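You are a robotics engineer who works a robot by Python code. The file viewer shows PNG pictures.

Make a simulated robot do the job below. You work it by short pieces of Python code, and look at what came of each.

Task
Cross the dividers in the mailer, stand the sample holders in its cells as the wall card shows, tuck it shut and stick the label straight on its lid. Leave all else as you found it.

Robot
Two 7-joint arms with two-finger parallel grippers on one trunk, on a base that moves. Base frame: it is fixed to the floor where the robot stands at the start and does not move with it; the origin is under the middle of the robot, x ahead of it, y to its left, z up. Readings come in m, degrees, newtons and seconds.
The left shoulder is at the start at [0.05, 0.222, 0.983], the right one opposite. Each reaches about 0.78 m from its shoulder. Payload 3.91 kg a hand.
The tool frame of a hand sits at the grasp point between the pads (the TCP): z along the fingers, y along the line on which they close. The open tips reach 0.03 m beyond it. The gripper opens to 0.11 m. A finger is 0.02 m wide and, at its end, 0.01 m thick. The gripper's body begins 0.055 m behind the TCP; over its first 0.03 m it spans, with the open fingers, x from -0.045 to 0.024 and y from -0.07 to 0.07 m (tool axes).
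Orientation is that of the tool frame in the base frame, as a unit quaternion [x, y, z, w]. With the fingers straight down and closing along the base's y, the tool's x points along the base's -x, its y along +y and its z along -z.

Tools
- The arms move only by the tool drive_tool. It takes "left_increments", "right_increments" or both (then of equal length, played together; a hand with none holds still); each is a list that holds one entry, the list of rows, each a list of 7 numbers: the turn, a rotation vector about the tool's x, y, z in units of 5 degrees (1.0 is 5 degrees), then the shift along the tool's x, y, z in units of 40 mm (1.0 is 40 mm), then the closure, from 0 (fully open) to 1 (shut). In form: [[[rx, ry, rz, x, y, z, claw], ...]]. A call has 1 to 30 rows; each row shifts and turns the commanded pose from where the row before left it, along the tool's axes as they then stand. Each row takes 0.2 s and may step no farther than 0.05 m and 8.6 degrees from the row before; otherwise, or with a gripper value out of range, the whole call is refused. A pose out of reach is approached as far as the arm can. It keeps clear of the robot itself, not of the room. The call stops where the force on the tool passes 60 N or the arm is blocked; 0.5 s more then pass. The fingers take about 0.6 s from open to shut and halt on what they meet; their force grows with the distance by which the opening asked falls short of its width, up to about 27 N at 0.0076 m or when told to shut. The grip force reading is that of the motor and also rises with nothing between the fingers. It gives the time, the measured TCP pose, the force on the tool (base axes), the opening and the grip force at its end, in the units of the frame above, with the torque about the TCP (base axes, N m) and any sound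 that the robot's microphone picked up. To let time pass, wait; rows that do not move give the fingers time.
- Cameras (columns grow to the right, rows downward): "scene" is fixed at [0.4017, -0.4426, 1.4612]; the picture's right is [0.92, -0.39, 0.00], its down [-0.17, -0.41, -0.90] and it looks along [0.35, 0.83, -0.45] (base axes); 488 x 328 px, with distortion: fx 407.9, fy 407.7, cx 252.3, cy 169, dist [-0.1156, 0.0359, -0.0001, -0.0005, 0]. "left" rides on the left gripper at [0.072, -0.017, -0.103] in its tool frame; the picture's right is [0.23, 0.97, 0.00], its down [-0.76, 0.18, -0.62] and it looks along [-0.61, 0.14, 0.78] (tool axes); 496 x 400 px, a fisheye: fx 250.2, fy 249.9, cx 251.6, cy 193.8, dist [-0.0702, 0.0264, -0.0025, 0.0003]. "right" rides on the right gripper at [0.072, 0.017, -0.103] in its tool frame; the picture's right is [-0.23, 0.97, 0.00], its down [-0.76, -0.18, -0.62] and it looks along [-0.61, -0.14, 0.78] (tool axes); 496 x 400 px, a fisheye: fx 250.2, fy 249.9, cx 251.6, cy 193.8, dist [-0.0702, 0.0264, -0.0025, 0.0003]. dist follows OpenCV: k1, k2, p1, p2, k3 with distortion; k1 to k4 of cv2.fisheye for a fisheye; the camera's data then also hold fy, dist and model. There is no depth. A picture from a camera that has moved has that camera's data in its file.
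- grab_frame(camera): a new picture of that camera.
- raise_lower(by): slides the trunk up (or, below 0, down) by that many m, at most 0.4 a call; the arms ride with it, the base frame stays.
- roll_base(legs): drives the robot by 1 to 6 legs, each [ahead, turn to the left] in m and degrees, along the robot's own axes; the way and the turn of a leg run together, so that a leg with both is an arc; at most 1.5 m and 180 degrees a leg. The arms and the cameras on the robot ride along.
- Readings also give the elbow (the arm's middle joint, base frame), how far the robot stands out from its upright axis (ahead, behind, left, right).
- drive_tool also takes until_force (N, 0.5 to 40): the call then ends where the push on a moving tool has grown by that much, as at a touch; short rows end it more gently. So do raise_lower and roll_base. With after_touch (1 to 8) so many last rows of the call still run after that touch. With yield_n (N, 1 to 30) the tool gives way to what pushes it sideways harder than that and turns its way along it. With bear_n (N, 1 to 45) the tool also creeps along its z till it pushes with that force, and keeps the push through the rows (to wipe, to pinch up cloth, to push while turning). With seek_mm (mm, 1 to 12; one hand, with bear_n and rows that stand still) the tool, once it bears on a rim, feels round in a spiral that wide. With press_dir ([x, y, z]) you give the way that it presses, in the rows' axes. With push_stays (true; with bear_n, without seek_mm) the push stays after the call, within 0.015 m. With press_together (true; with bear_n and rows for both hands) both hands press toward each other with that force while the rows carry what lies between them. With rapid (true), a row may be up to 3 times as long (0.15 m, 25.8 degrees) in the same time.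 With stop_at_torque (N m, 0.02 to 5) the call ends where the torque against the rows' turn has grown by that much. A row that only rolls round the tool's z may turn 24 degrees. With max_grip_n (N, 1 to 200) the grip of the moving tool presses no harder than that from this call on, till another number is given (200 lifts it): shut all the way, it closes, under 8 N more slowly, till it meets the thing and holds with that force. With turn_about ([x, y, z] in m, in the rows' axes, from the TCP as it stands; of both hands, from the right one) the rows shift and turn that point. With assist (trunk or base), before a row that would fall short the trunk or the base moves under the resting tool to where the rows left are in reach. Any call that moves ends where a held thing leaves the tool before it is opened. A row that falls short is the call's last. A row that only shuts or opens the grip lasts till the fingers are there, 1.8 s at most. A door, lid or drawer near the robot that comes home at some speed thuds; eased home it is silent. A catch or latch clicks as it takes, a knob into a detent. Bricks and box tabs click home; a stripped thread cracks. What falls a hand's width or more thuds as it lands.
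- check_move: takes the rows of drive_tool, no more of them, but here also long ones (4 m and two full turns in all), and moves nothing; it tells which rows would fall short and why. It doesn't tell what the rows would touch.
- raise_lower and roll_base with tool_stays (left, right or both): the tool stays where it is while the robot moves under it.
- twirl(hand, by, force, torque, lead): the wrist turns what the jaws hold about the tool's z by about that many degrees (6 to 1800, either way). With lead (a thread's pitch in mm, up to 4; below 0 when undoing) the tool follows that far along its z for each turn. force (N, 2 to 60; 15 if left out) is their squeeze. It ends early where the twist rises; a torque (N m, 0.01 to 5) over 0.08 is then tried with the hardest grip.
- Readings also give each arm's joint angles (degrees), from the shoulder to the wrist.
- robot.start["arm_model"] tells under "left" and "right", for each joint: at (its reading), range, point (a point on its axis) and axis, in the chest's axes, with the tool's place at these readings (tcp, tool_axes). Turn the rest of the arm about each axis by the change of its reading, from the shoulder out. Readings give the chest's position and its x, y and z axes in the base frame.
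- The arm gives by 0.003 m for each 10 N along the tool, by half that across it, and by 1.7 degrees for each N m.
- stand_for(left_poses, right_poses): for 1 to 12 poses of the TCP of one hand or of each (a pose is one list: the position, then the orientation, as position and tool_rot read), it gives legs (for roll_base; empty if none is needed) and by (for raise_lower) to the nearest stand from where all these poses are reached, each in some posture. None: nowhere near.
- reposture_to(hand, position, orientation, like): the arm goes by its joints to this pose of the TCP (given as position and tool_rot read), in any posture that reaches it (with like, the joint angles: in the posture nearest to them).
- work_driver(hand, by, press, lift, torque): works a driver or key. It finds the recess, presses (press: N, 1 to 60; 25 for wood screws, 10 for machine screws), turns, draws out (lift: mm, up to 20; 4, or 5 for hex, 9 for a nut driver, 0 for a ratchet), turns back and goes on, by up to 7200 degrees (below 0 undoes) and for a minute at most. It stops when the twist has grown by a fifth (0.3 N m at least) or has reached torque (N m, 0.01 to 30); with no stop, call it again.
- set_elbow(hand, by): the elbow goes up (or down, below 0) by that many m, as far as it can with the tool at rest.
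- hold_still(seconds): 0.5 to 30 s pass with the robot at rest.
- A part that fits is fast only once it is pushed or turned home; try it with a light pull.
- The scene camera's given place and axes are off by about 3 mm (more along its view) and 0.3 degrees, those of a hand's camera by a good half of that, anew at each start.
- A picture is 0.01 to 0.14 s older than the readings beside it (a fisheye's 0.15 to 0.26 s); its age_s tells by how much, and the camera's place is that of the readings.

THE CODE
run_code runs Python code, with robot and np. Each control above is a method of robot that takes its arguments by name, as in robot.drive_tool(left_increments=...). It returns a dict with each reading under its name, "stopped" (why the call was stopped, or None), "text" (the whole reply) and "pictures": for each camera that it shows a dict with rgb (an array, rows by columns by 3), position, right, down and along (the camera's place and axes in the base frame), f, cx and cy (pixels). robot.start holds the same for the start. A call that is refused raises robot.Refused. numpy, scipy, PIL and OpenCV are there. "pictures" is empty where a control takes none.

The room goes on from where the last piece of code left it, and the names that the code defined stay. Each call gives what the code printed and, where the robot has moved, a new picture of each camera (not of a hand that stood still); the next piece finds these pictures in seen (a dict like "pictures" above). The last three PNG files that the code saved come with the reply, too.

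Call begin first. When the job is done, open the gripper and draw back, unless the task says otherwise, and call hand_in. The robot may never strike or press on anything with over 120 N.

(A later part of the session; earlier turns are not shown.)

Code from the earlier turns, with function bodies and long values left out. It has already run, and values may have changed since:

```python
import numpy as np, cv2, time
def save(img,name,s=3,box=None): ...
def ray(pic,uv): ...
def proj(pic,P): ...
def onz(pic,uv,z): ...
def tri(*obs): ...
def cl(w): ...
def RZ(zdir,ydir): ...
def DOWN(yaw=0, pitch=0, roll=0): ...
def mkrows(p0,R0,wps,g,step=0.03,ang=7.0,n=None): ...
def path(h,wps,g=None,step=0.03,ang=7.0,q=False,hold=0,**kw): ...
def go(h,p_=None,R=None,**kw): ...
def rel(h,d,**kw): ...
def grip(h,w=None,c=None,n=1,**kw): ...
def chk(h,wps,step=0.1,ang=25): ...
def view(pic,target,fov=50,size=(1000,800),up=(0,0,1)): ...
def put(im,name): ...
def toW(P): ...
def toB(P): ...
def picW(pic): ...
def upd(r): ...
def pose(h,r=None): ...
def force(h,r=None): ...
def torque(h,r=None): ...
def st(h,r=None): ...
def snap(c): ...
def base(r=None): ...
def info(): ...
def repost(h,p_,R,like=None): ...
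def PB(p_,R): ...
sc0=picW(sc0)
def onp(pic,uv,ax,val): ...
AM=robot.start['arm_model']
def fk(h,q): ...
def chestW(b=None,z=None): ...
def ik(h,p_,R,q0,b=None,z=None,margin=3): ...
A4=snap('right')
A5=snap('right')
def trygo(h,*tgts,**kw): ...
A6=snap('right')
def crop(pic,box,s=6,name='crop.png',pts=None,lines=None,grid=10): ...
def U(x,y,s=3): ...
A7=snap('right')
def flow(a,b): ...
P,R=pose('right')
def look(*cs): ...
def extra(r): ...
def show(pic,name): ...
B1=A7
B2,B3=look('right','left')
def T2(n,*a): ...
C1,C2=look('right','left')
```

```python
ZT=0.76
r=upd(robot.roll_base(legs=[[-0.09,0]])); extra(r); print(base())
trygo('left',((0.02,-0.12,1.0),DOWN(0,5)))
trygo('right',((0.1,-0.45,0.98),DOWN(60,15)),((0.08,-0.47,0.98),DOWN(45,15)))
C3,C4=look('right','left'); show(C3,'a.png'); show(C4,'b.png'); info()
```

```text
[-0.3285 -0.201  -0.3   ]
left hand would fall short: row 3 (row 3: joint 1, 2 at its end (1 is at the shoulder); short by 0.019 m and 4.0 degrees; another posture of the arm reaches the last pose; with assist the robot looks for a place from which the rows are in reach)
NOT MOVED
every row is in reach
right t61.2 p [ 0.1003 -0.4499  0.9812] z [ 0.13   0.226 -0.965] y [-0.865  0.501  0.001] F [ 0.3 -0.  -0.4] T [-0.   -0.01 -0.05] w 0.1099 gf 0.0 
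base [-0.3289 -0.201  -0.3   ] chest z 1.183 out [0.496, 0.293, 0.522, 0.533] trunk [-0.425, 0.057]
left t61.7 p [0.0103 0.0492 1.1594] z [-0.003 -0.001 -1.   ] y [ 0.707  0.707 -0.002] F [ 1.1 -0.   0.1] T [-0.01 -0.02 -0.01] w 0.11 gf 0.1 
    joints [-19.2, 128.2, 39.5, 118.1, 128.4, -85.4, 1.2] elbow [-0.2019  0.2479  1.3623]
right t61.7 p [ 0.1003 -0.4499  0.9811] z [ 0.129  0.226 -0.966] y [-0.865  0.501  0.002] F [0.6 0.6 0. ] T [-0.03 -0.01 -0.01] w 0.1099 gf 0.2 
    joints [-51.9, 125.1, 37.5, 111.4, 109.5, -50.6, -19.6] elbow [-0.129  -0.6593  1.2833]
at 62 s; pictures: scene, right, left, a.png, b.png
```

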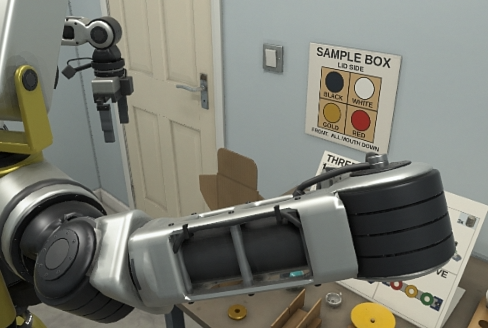

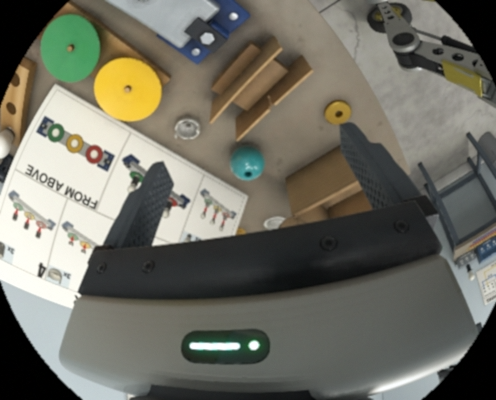

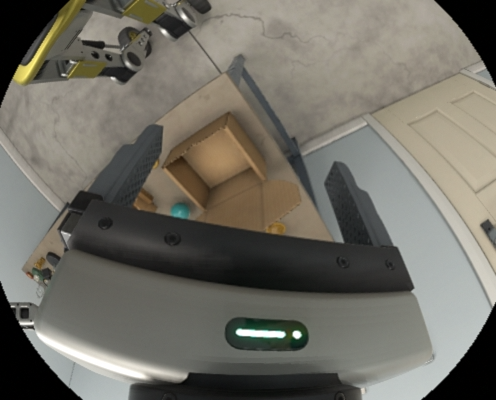

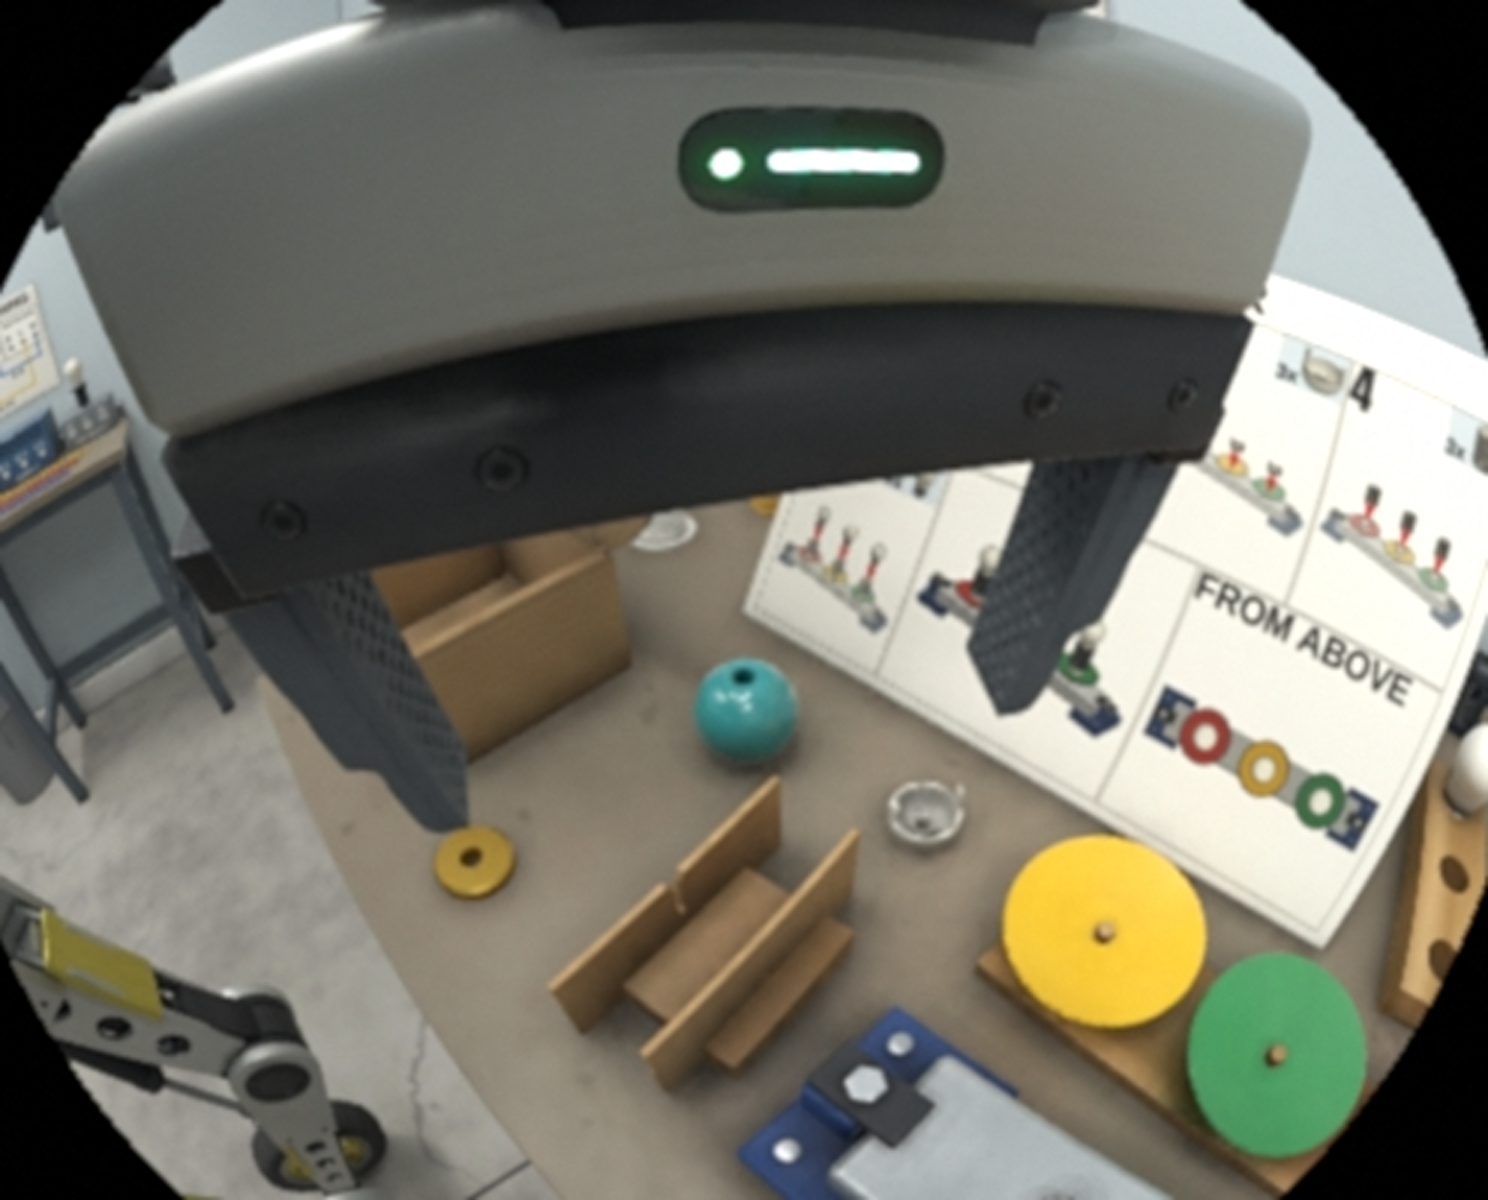

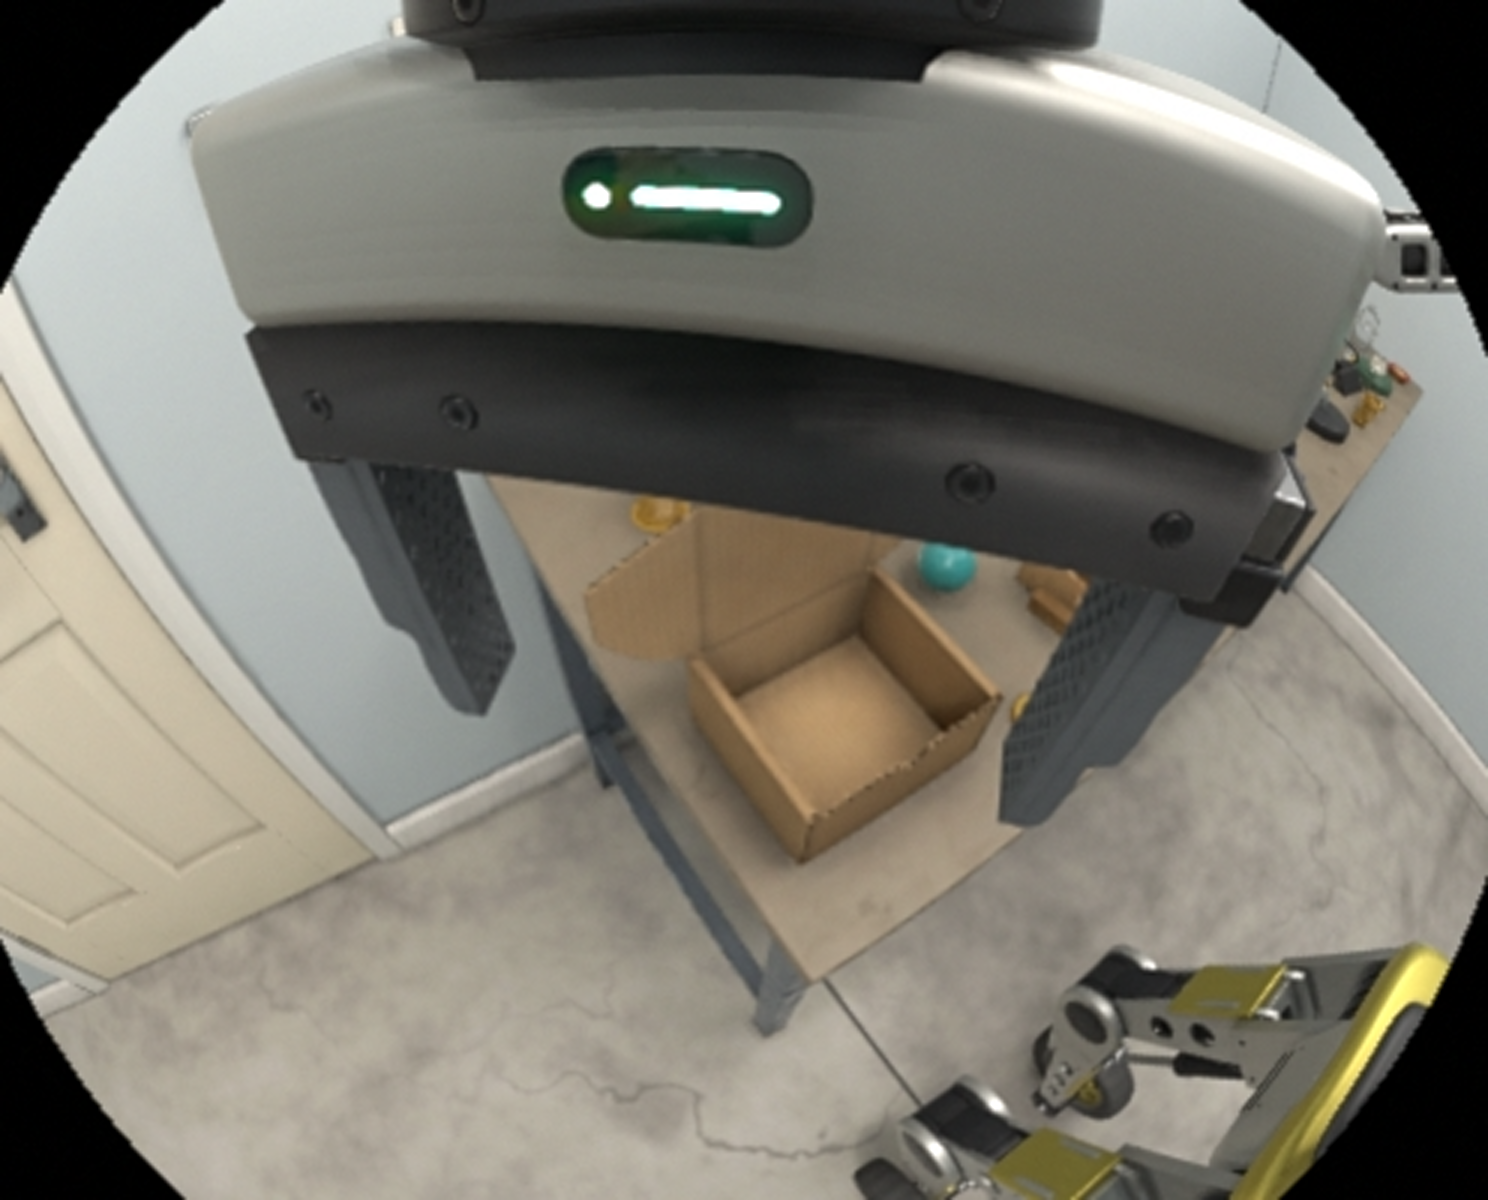

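```python
rng=np.random.default_rng(0)
def margin(h,q):
    rg=np.array(AM[h]['range']); return np.minimum(q-rg[:,0],rg[:,1]-q)
def postures(h,p_,R,b=None,z=None,n=40,top=6,mg=3):
    rg=np.array(AM[h]['range']); out=[]
    for i in range(n):
        q0=rng.uniform(rg[:,0]*0.8,rg[:,1]*0.8)
        q,e,a,pts=ik(h,p_,R,q0,b,z,margin=mg)
        if e<0.002 and a<1: out.append((margin(h,q).min(),q,pts[3]))
    out.sort(key=lambda t:-t[0])
    for m,q,el in out[:top]: print('  m%.0f'%m,q.round(0),'elbow',el.round(2))
    return out
t0=time.time()
for h,p_,R in (('left',(0.15,-0.13,0.87),DOWN(0)),('left',(0.02,-0.12,1.0),DOWN(0)),('right',(0.15,-0.13,0.87),DOWN(0)),('right',(0.15,-0.4,0.85),DOWN(0))):
    print(h,p_); postures(h,p_,R)
print(time.time()-t0)
```

```text
left (0.15, -0.13, 0.87)
  m37 [ 78.  21. -96.  81.  81. -78.  62.] elbow [0.   0.11 1.12]
  m26 [  66.   21.  -79.   81. -112.   89. -121.] elbow [-0.02  0.11  1.07]
  m24 [ 64.  20. -75.  81.  65. -91.  58.] elbow [-0.02  0.1   1.06]
  m23 [ 63.  20. -74.  81.  64. -92.  58.] elbow [-0.02  0.1   1.06]
  m23 [ 63.  20. -74.  81.  64. -92.  57.] elbow [-0.02  0.1   1.06]
  m21 [  98.   14. -126.   81.  -75.   58. -119.] elbow [0.01 0.08 1.21]
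left (0.02, -0.12, 1.0)
  m25 [ 102.   32. -102.  119.   97.  -80.   86.] elbow [-0.02  0.16  1.24]
  m25 [ 97.  33. -96. 119.  94. -85.  86.] elbow [-0.02  0.17  1.21]
  m25 [ 110.   30. -110.  119.  -79.   74.  -95.] elbow [-0.03  0.15  1.27]
  m25 [ 95.  33. -93. 119. -87.  87. -94.] elbow [-0.02  0.17  1.2 ]
  m25 [ 102.   32. -101.  119.   96.  -81.   86.] elbow [-0.02  0.16  1.23]
  m25 [ 110.   30. -110.  119.  -79.   73.  -95.] elbow [-0.03  0.15  1.27]
right (0.15, -0.13, 0.87)
  m17 [  74.   -6.  -91.   56. -104.   82. -117.] elbow [ 0.   -0.37  1.1 ]
  m17 [  76.   -6.  -94.   56. -100.   80. -117.] elbow [ 0.01 -0.37  1.11]
  m17 [  70.   -6.  -83.   56. -112.   87. -118.] elbow [-0.   -0.37  1.08]
  m17 [ 69.  -6. -81.  56.  66. -88.  61.] elbow [-0.01 -0.37  1.08]
  m17 [  81.   -6. -102.   56.   88.  -76.   64.] elbow [ 0.01 -0.37  1.13]
  m16 [ 66.  -7. -75.  56.  60. -91.  60.] elbow [-0.01 -0.37  1.07]
right (0.15, -0.4, 0.85)
  m43 [  79.   39. -101.   87.   82.  -72.   50.] elbow [-0.04 -0.6   1.13]
  m42 [ 77.  39. -98.  87.  80. -73.  49.] elbow [-0.04 -0.6   1.13]
  m41 [  76.   39.  -96.   86. -100.   74. -131.] elbow [-0.05 -0.6   1.12]
  m35 [  87.   37. -112.   86.  -91.   65. -130.] elbow [-0.03 -0.59  1.16]
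  m34 [  68.   39.  -84.   87. -107.   81. -132.] elbow [-0.05 -0.6   1.09]
  m29 [  61.   38.  -75.   86. -112.   86. -134.] elbow [-0.06 -0.59  1.07]
18.034973621368408
at 62 s; pictures: none, as the robot has not moved
```

```python
QN=[100,30,-100,110,90,-85,80]
go('right',(0.0,-0.5,1.13),DOWN(0))
repost('right',(0.0,-0.45,1.13),DOWN(0),like=QN)
repost('left',(0.0,0.03,1.13),DOWN(0),like=QN)
trygo('left',((0.02,-0.12,1.0),DOWN(0,5)))
C5=look('left'); show(C5,'a.png'); info()
```

```text
right t63.9 p [-0.0001 -0.5031  1.1299] z [ 0.  0. -1.] y [-0.001  1.     0.   ] F [ 0.   0.  -0.4] T [0.03 0.01 0.  ] w 0.1099 gf 0.1 
right t68.5 p [-0.0003 -0.4494  1.1309] z [ 0.  0. -1.] y [0.001 1.    0.   ] F [-0.   0.2 -0.3] T [-0.03 -0.04  0.01] w 0.1099 gf 0.2 
    joints [111.5, 64.7, -84.8, 123.5, 111.8, -105.0, 62.0] elbow [-0.149  -0.6866  1.2393]
left t73.3 p [-0.0013  0.0301  1.1302] z [ 0.002 -0.002 -1.   ] y [-0.002  1.    -0.002] F [0.1 0.6 0.2] T [ 0.01 -0.   -0.01] w 0.11 gf 0.1 
    joints [111.8, 62.5, -85.2, 124.3, 112.4, -103.6, 65.3] elbow [-0.134   0.2753  1.2447]
every row is in reach
left t75.2 p [ 0.0203 -0.1188  1.0014] z [ 0.083  0.007 -0.997] y [-0.002  1.     0.007] F [ 0.   0.5 -1. ] T [-0.02 -0.    0.  ] w 0.11 gf 0.0 
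base [-0.3289 -0.201  -0.3   ] chest z 1.1856 out [0.389, 0.293, 0.429, 0.545] trunk [-0.425, 0.057]
left t75.7 p [ 0.0203 -0.1189  1.0013] z [ 0.085  0.007 -0.996] y [-0.002  1.     0.007] F [ 0.9 -0.8 -0.5] T [ 0.04 -0.02  0.  ] w 0.11 gf 0.1 
    joints [98.1, 33.3, -97.5, 122.7, 89.4, -84.0, 89.5] elbow [-0.0155  0.1672  1.2209]
right t75.7 p [-0.0006 -0.4498  1.1308] z [-0.002  0.002 -1.   ] y [0.001 1.    0.002] F [ 0.   0.3 -0.4] T [-0.02  0.01 -0.03] w 0.1099 gf 0.1 
    joints [113.6, 65.0, -87.5, 123.7, 112.0, -103.8, 61.5] elbow [-0.151  -0.6848  1.2439]
at 76 s; pictures: scene, right, left, a.png
```

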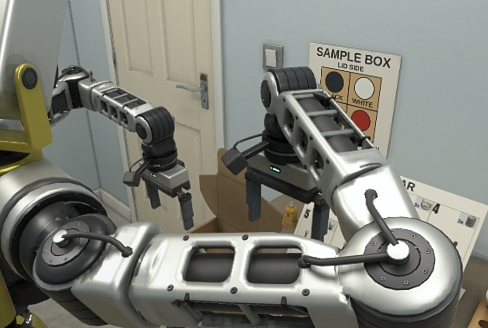

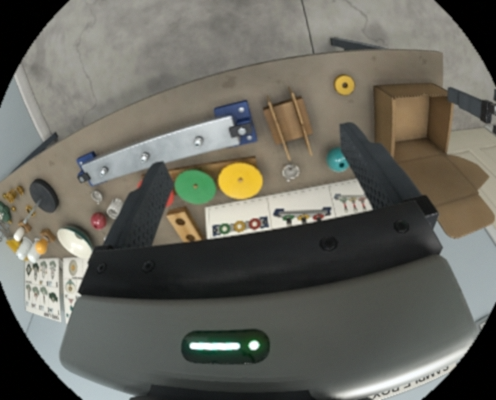

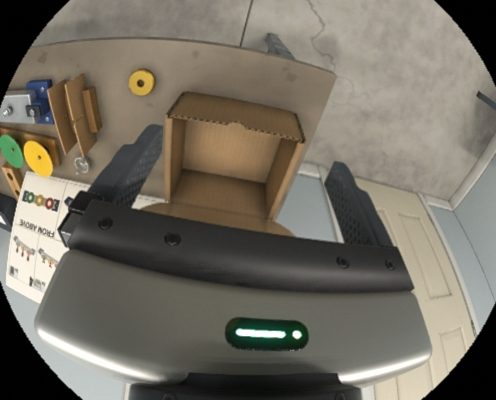

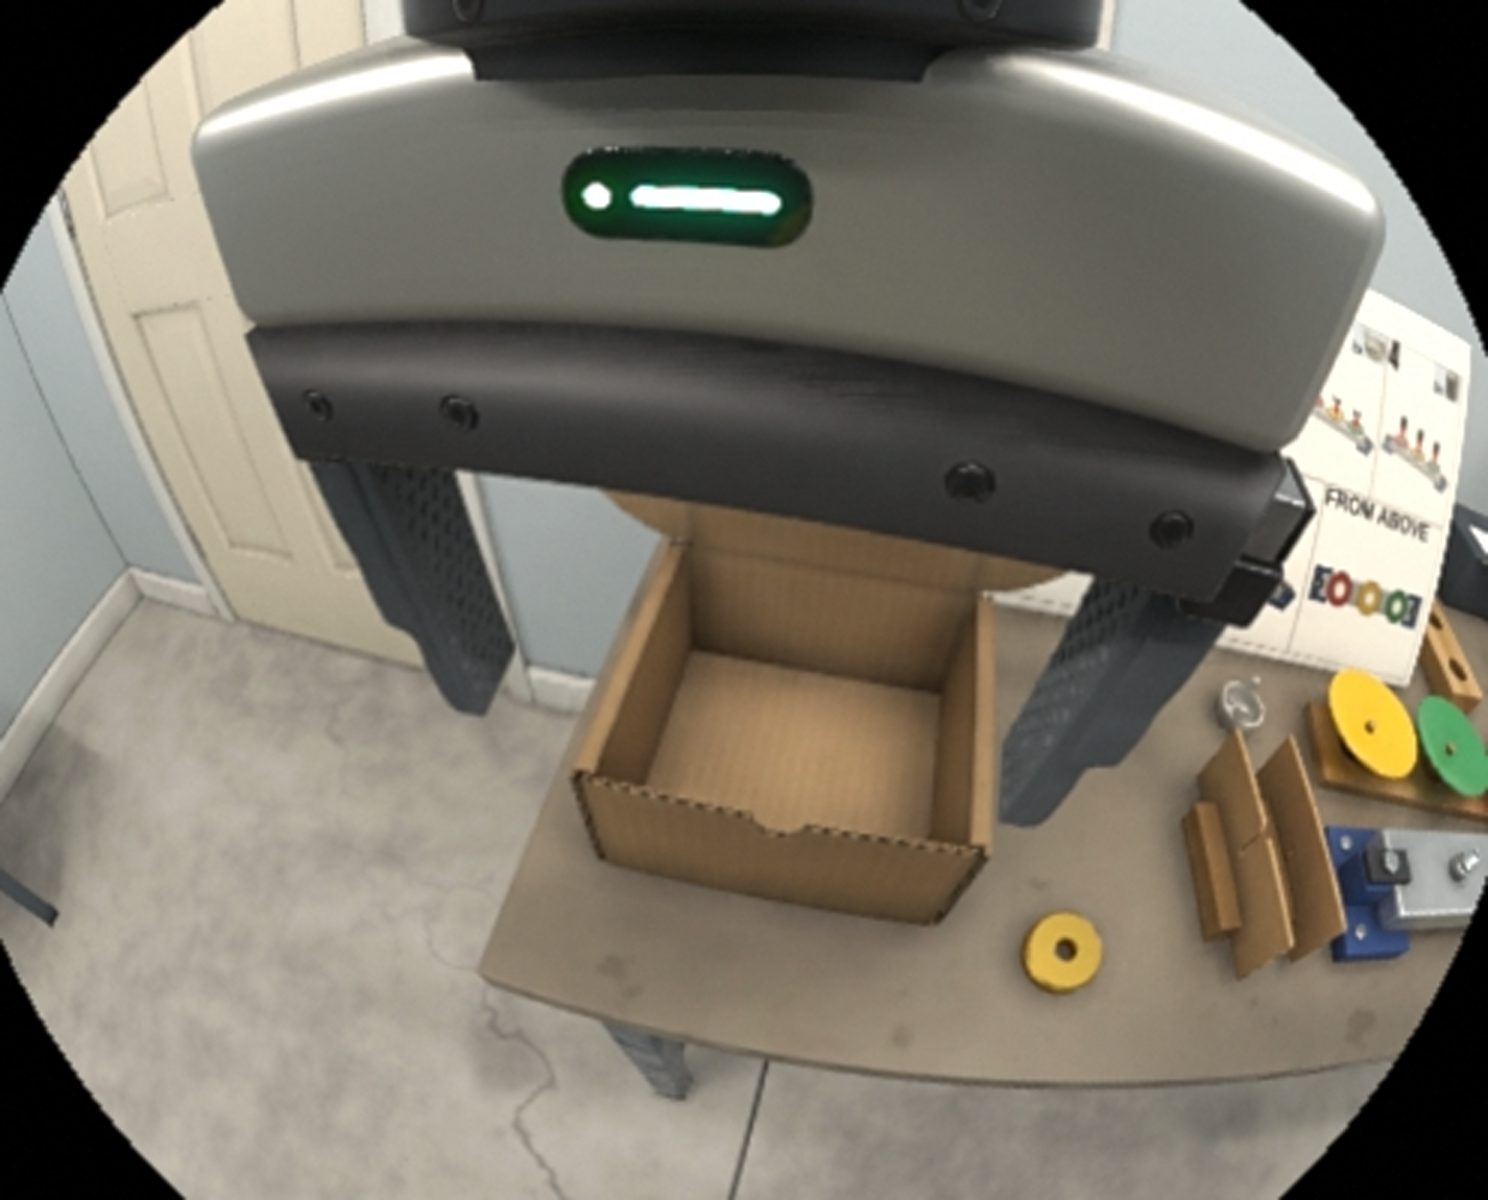

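```python
T2('FL top',C5,(574,775),C4,(809,826)); T2('FR top',C5,(990,852),C4,(1002,698),C1,(229,936))
T2('FL bot',C5,(603,859),C4,(803,863)); T2('FR bot',C5,(936,924),C1,(318,979))
T2('BL top',C5,(675,538),C4,(692,660),C1,(55,699)); T2('BR top',C5,(990,594),C4,(879,569),C1,(250,665))
T2('BL in bot',C5,(694,651),C1,(132,769)); T2('BR in bot',C5,(941,692),C4,(860,634))
T2('d1 far',C1,(573,692),C3,(777,778),C5,(1239,734)); T2('d1 near',C1,(663,965),C3,(552,989),C5,(1292,949))
T2('d2 far',C1,(668,674),C3,(856,831),C5,(1291,735)); T2('d2 near',C1,(764,921),C3,(646,1051),C5,(1343,928))
T2('d1 near bot',C3,(583,1032),C5,(1241,978)); T2('d2 near bot',C3,(665,1089),C5,(1295,962))
T2('teal',C1,(462,681),C3,(746,710)); T2('washer',C1,(433,986),C3,(471,857),C5,(1066,950))
trygo('left',((0.1,-0.12,0.97),DOWN(0,-8)))
C6=look('left'); show(C6,'a.png')
trygo('left',((0.02,-0.12,0.99),DOWN(0,40)))
C7=look('left'); show(C7,'b.png')
```

```text
FL top [ 0.0719 -0.0431  0.8435] [2.6, 2.6]
FR top [ 0.0714 -0.2092  0.846 ] [3.1, 2.1, 1.2]
FL bot [ 0.0708 -0.0463  0.7689] [1.4, 1.4]
FR bot [ 0.0723 -0.2097  0.7655] [1.6, 1.6]
BL top [ 0.2137 -0.0449  0.8483] [2.3, 3.3, 1.0]
BR top [ 0.2106 -0.207   0.8485] [3.7, 2.5, 1.5]
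BL in bot [ 0.2086 -0.0562  0.7723] [0.2, 0.2]
BR in bot [ 0.2053 -0.1972  0.7776] [1.6, 1.6]
d1 far [ 0.1834 -0.3734  0.815 ] [1.1, 1.6, 1.8]
d1 near [ 0.0515 -0.39    0.8136] [2.2, 1.0, 1.4]
d2 far [ 0.1864 -0.4177  0.814 ] [1.6, 0.6, 1.0]
d2 near [ 0.0622 -0.4324  0.8128] [3.1, 0.9, 2.2]
d1 near bot [ 0.0537 -0.3907  0.767 ] [0.5, 0.5]
d2 near bot [ 0.0627 -0.4338  0.7673] [0.4, 0.4]
teal [ 0.227  -0.3074  0.782 ] [1.0, 1.0]
washer [ 0.0643 -0.2773  0.7697] [1.4, 0.3, 1.4]
every row is in reach
left t76.8 p [ 0.1003 -0.1207  0.9684] z [-0.141 -0.003 -0.99 ] y [ 0.006  1.    -0.003] F [-0.2 -0.5 -0.6] T [-0.04  0.01 -0.01] w 0.11 gf 0.1 
every row is in reach
left t79.1 p [ 0.0193 -0.1206  0.9898] z [ 0.642 -0.004 -0.766] y [ 0.002  1.    -0.004] F [-0.7  0.3  0.1] T [ 0.    0.   -0.02] w 0.11 gf 0.1
at 80 s; pictures: scene, left, a.png, b.png
```

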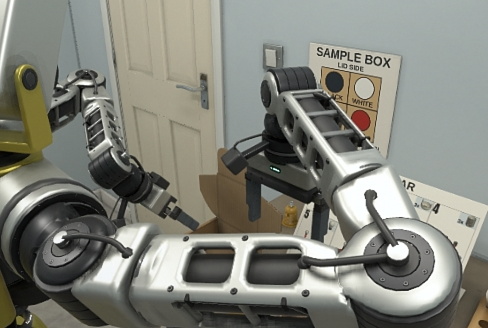

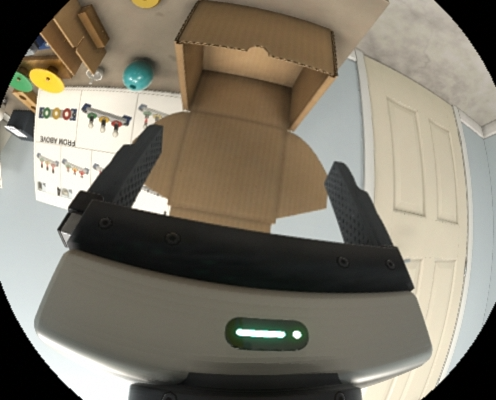

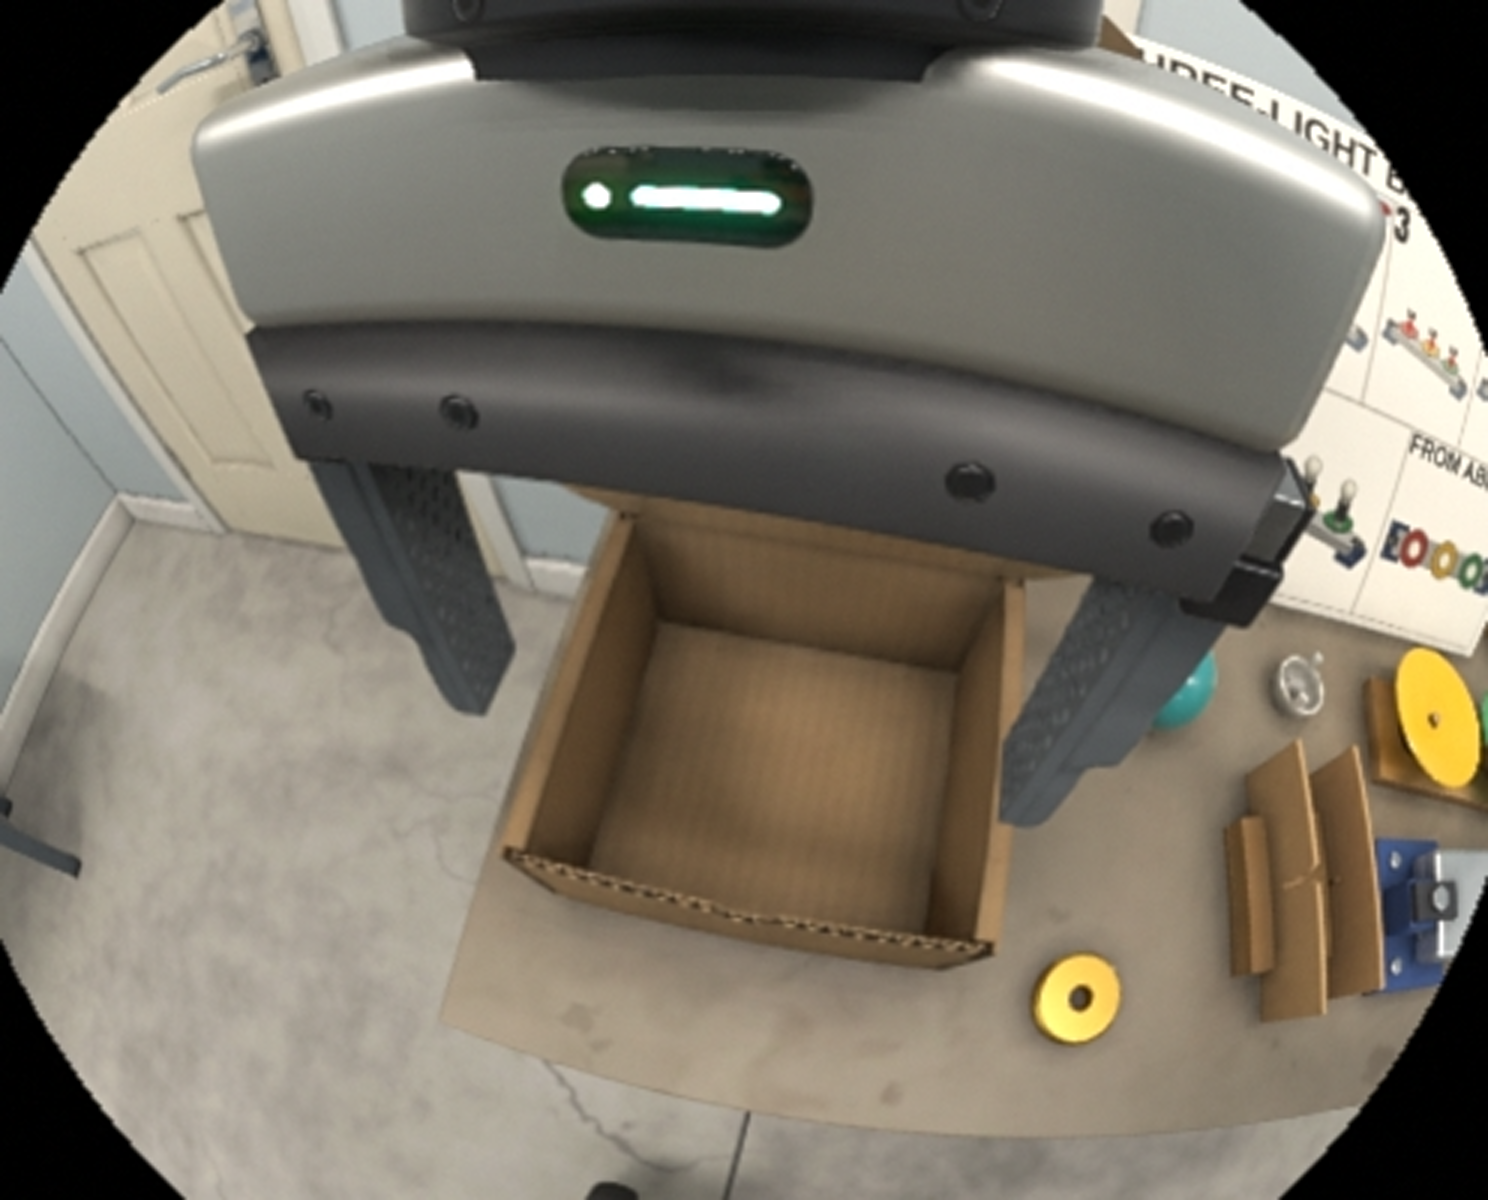

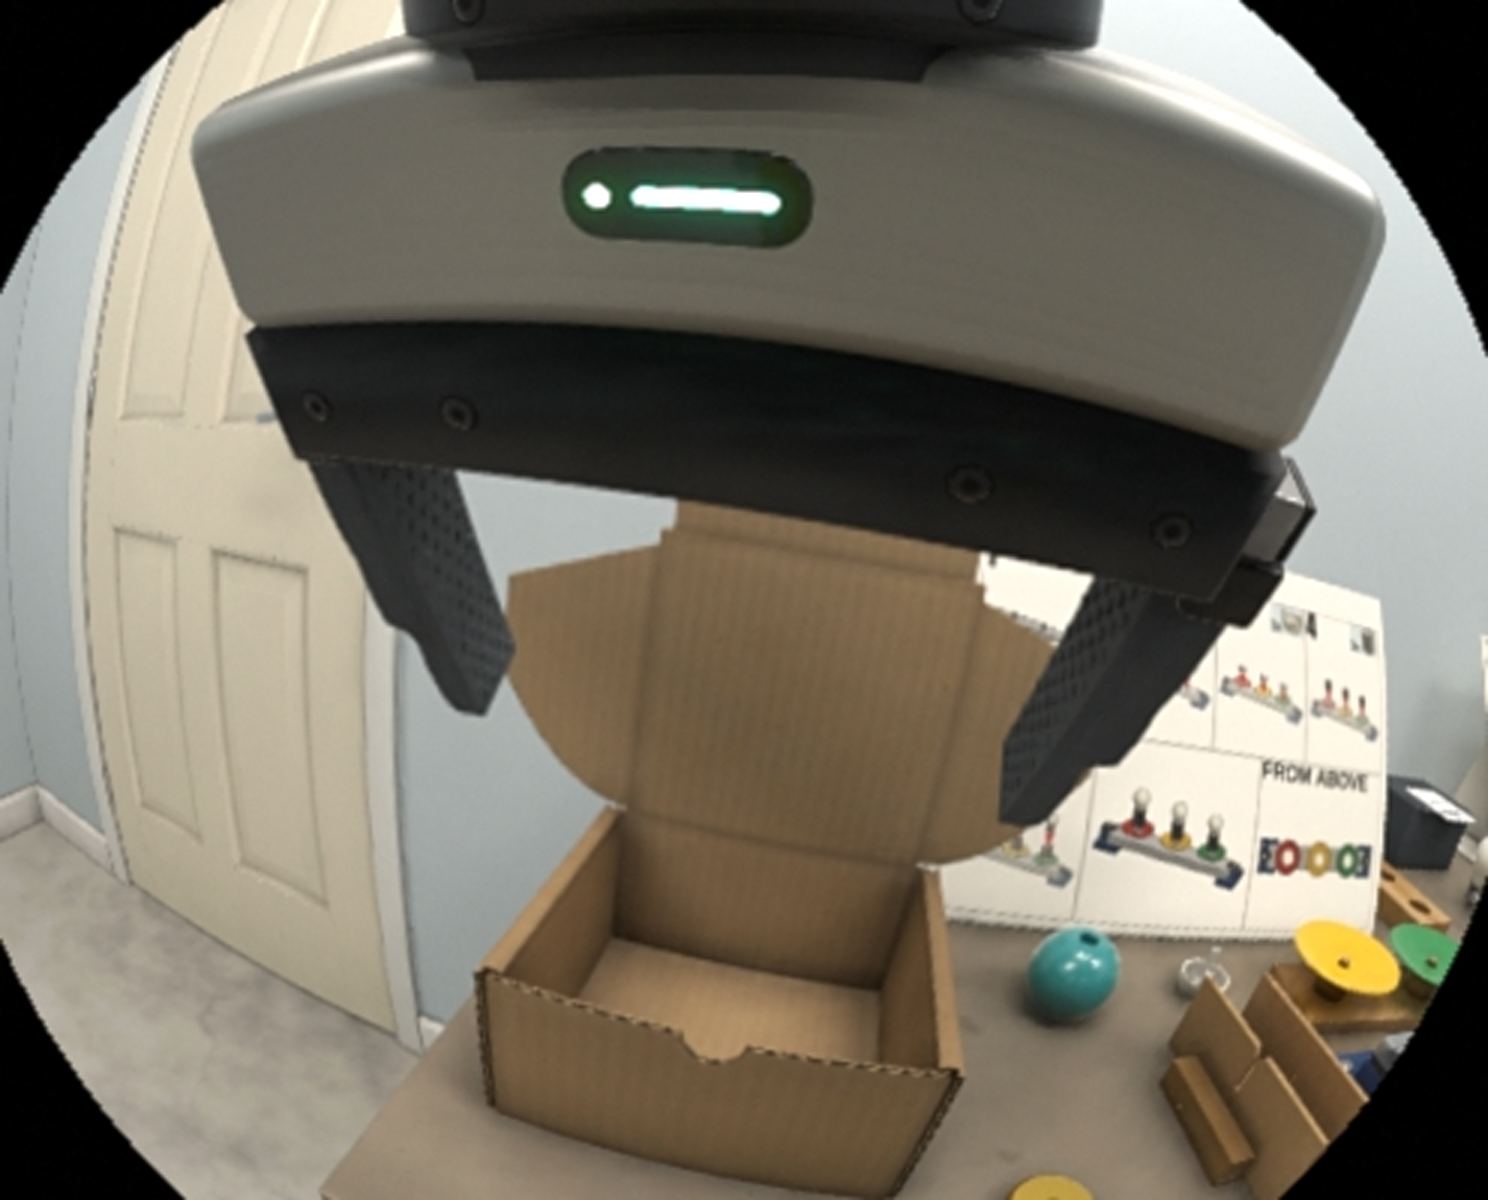

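```python
def T3(n,*obs):
    X,e=tri(*obs); print(n,X,e); return X
def SC(x,y): return ((x+.5)/3-.5,(y+.5)/3-.5)
T3('lid TL',(C7,U(661,530)),(C2,U(789,606)),(sc0,SC(650,518)))
T3('lid TR',(C7,U(984,584)),(C1,U(97,455)),(sc0,SC(776,572)))
T3('wingL tip',(C7,U(511,578)),(C2,U(660,712)),(C4,U(587,592)),(sc0,SC(598,525)))
T3('wingL root',(C7,U(660,545)),(C2,U(783,618)))
print('flap top on sc0',[onp(sc0,SC(*a),1,y) for a,y in (((660,444),-0.065),((762,480),-0.185))])
print('wingR tip',onp(sc0,SC(844,640),0,0.235))
for n,a,b,c in (('FLt',(574,775),(504,851),(477,972)),('FRt',(990,852),(995,950),(963,1079)),('BLt',(675,538),(616,511),(613,806)),('BRt',(990,594),(1024,582),(937,870)),('BLin',(694,651),(658,620),(614,938)),('BRin',(941,692),(956,669),(879,991))):
    T2(n,C5,a,C6,b,C7,c)
trygo('left',((-0.02,-0.1,1.05),DOWN(0,0)))
trygo('right',((0.0,-0.36,1.1),DOWN(90,35)),((0.0,-0.36,1.1),DOWN(70,35)))
D1=look('right'); show(D1,'a.png'); info()
```

```text
lid TL [ 0.216  -0.0536  0.9856] [1.5, 1.1, 1.2]
lid TR [ 0.2196 -0.1954  0.9855] [1.2, 2.0, 2.3]
wingL tip [0.2155 0.0181 0.9525] [0.4, 1.3, 1.4, 0.2]
wingL root [ 0.2168 -0.052   0.9789] [0.5, 0.5]
flap top on sc0 [array([ 0.221 , -0.065 ,  1.0556]), array([ 0.2175, -0.185 ,  1.0624])]
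wingR tip [ 0.235  -0.2574  0.9409]
FLt [ 0.0746 -0.0433  0.8453] [1.2, 1.8, 2.6]
FRt [ 0.0755 -0.209   0.845 ] [1.5, 0.4, 1.2]
BLt [ 0.2149 -0.0448  0.8499] [1.2, 1.0, 0.4]
BRt [ 0.2152 -0.2068  0.8493] [0.6, 0.9, 1.5]
BLin [ 0.2138 -0.0529  0.7676] [2.2, 1.1, 1.4]
BRin [ 0.218  -0.1989  0.7655] [2.0, 0.5, 2.0]
every row is in reach
left t81.1 p [-0.0203 -0.0992  1.0509] z [ 0.002 -0.002 -1.   ] y [-0.007  1.    -0.002] F [ 0.1 -0.2  0.3] T [-0.02 -0.01  0.01] w 0.11 gf 0.0 
every row is in reach
right t84.4 p [ 0.0006 -0.3607  1.0985] z [-0.002  0.569 -0.822] y [-1.    -0.005 -0.001] F [ 0.5  0.8 -0.6] T [ 0.   -0.02  0.02] w 0.1099 gf 0.1 
base [-0.3289 -0.201  -0.3   ] chest z 1.1905 out [0.4, 0.293, 0.448, 0.561] trunk [-0.432, 0.05]
left t84.9 p [-0.0201 -0.0992  1.0508] z [ 0.004  0.001 -1.   ] y [-0.005  1.     0.001] F [-0.6 -0.1  0. ] T [-0.03  0.01  0.01] w 0.11 gf 0.1 
    joints [102.6, 38.1, -91.8, 128.6, 101.2, -88.5, 90.8] elbow [-0.0391  0.1861  1.2449]
right t84.9 p [ 0.0005 -0.3609  1.0985] z [-0.     0.568 -0.823] y [-1.    -0.002 -0.001] F [-0.2 -0.1  0.8] T [-0.01  0.01  0.  ] w 0.1099 gf 0.0 
    joints [91.0, 70.8, -76.7, 128.4, 117.6, -71.3, -33.0] elbow [-0.1653 -0.6958  1.1978]
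at 85 s; pictures: scene, right, left, a.png
```

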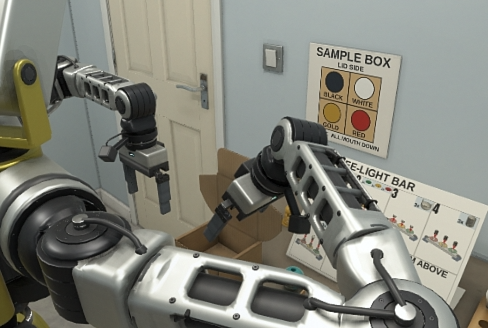

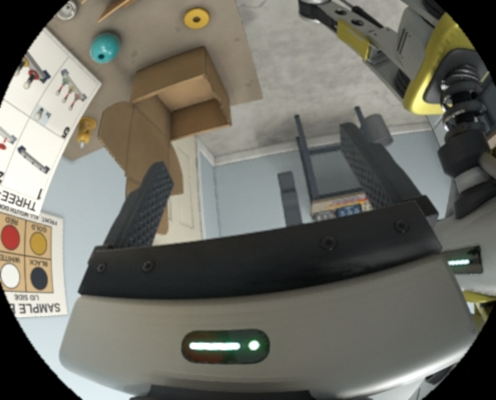

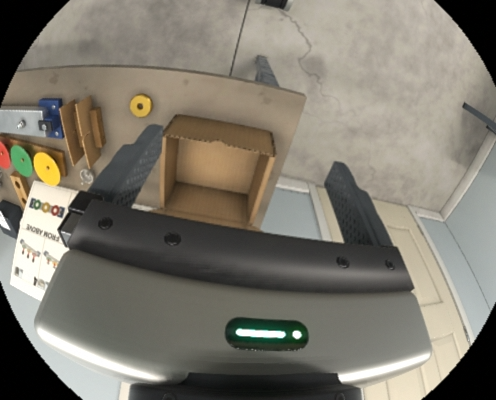

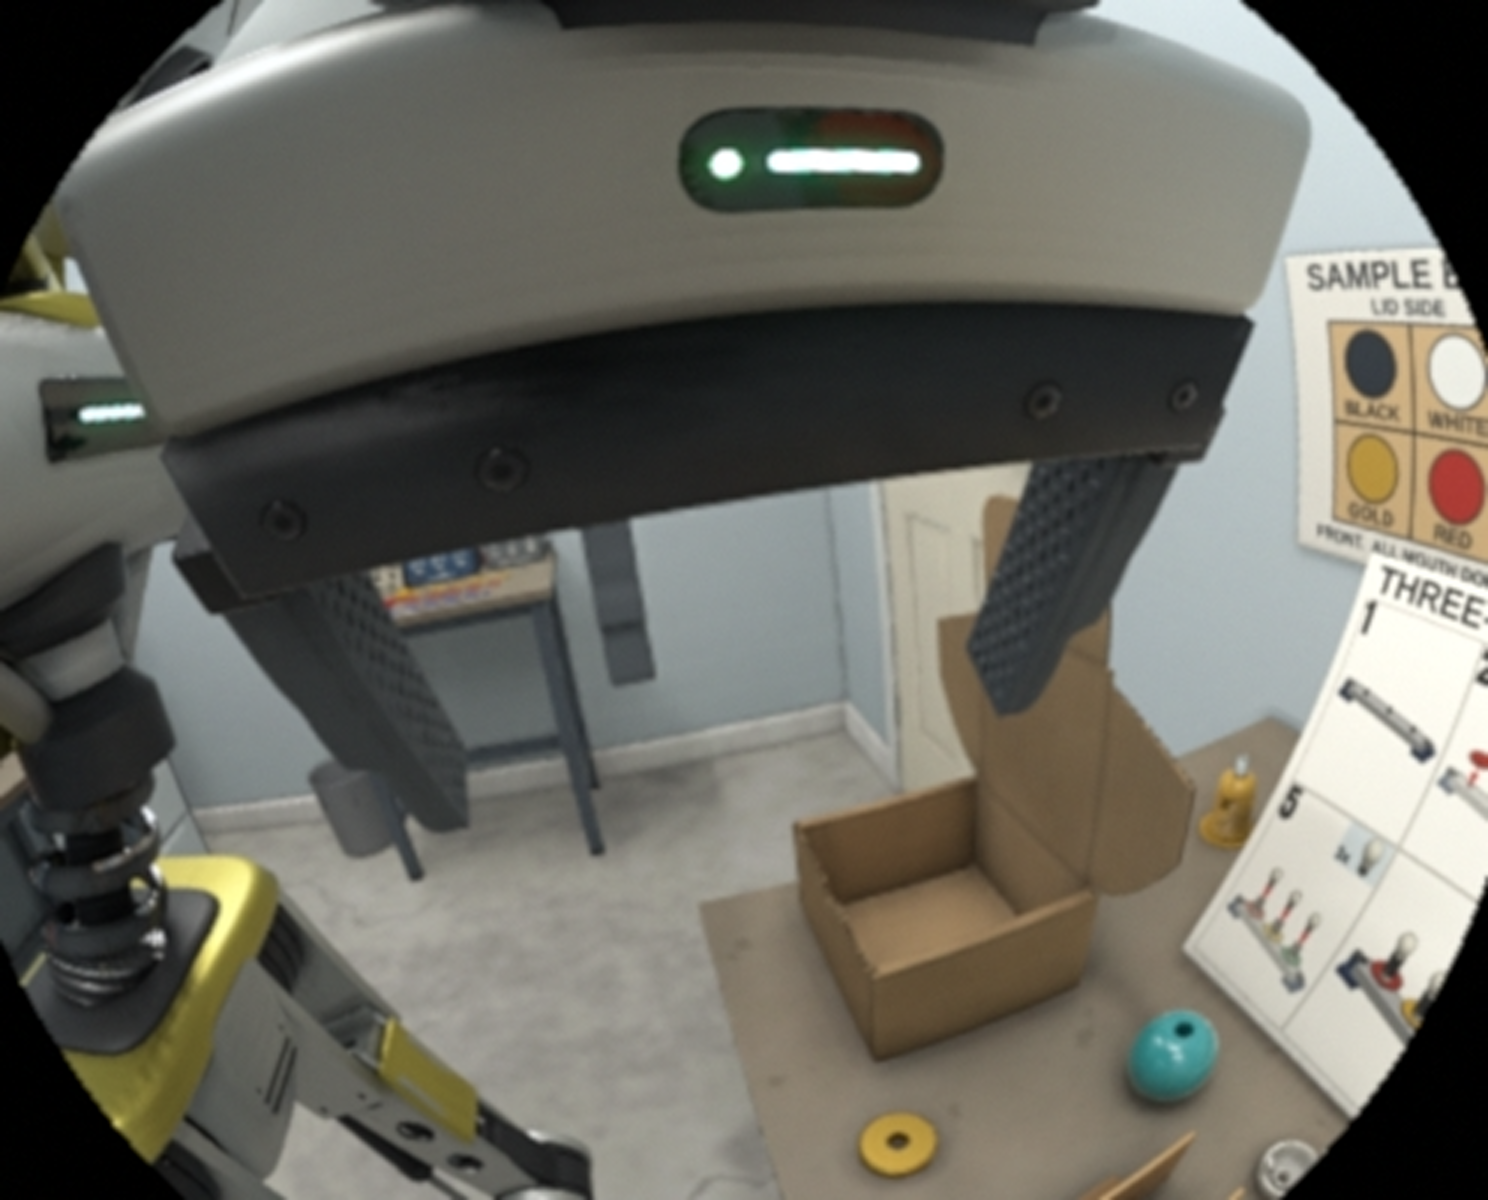

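```python
trygo('right',((0.0,-0.4,1.14),DOWN(90,60)),((0.0,-0.4,1.14),DOWN(90,50)))
go('left',(0.0,-0.05,0.98),DOWN(0,0),g=1.0)
D2=look('right'); PL2=pose('left')
def ortho(pic,c,ex,ey,w,h,res=0.0005):
    ex=np.array(ex,float); ey=np.array(ey,float); nx=int(w/res); ny=int(h/res)
    X,Y=np.meshgrid((np.arange(nx)-nx/2)*res,(np.arange(ny)-ny/2)*res)
    P=np.array(c,float)+X.reshape(-1,1)*ex-Y.reshape(-1,1)*ey
    uv=proj(pic,P).reshape(ny,nx,2).astype(np.float32)
    return cv2.remap(pic['rgb'],uv[...,0],uv[...,1],cv2.INTER_CUBIC)
def ogrid(pic,c,ex,ey,w,h,res=0.0005,cx=0,cy=0,step=0.01,lab=2,full=False,gain=1.0):
    im=ortho(pic,c,ex,ey,w,h,res); im=np.clip(im.astype(float)*gain,0,255).astype(np.uint8); ny,nx=im.shape[:2]; ov=im.copy()
    for k in range(int(np.ceil((cx-w/2)/step)),int((cx+w/2)/step)+1):
        a=int(round(nx/2+(k*step-cx)/res)); cv2.line(ov,(a,0),(a,ny if (full and k%lab==0) else 8),(0,255,255),1)
        if k%lab==0: cv2.putText(im,'%d'%round(k*step*1000),(a-12,20),0,0.4,(255,255,0),1); cv2.putText(ov,'%d'%round(k*step*1000),(a-12,20),0,0.4,(255,255,0),1)
    for k in range(int(np.ceil((cy-h/2)/step)),int((cy+h/2)/step)+1):
        a=int(round(ny/2-(k*step-cy)/res)); cv2.line(ov,(0,a),(nx if (full and k%lab==0) else 8,a),(0,255,255),1)
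        if k%lab==0: cv2.putText(im,'%d'%round(k*step*1000),(10,a+4),0,0.4,(255,255,0),1); cv2.putText(ov,'%d'%round(k*step*1000),(10,a+4),0,0.4,(255,255,0),1)
    return cv2.addWeighted(im,0.6,ov,0.4,0)
P,R=PL2
put(ogrid(D2,P+[0,0,0.09],(1,0,0),(0,0,1),0.3,0.34,0.0004,0,0.09,full=True),'a.png')
go('left',(0.0,-0.05,0.98),DOWN(-90,0))
D3=look('right'); P,R=pose('left')
put(ogrid(D3,P+[0,0,0.09],(1,0,0),(0,0,1),0.3,0.34,0.0004,0,0.09,full=True),'b.png')
```

```text
every row is in reach
right t86.1 p [ 0.0013 -0.4007  1.1418] z [ 0.003  0.868 -0.497] y [-1.     0.001 -0.004] F [-0.  -0.5  0.3] T [ 0.01 -0.    0.01] w 0.1099 gf 0.1 
left t87.2 p [ 0.0005 -0.0503  0.9794] z [-0.003  0.005 -1.   ] y [0.005 1.    0.005] F [-0.1  0.4  0.4] T [-0.04  0.03 -0.01] w 0.0002 gf 20.9 
left t90.7 p [ 0.0002 -0.05    0.9786] z [ 0.001 -0.009 -1.   ] y [ 1.    -0.001  0.001] F [-0.5 -0.2 -0.4] T [0.   0.03 0.  ] w 0.0002 gf 21.0
at 91 s; pictures: scene, right, left, a.png, b.png
```

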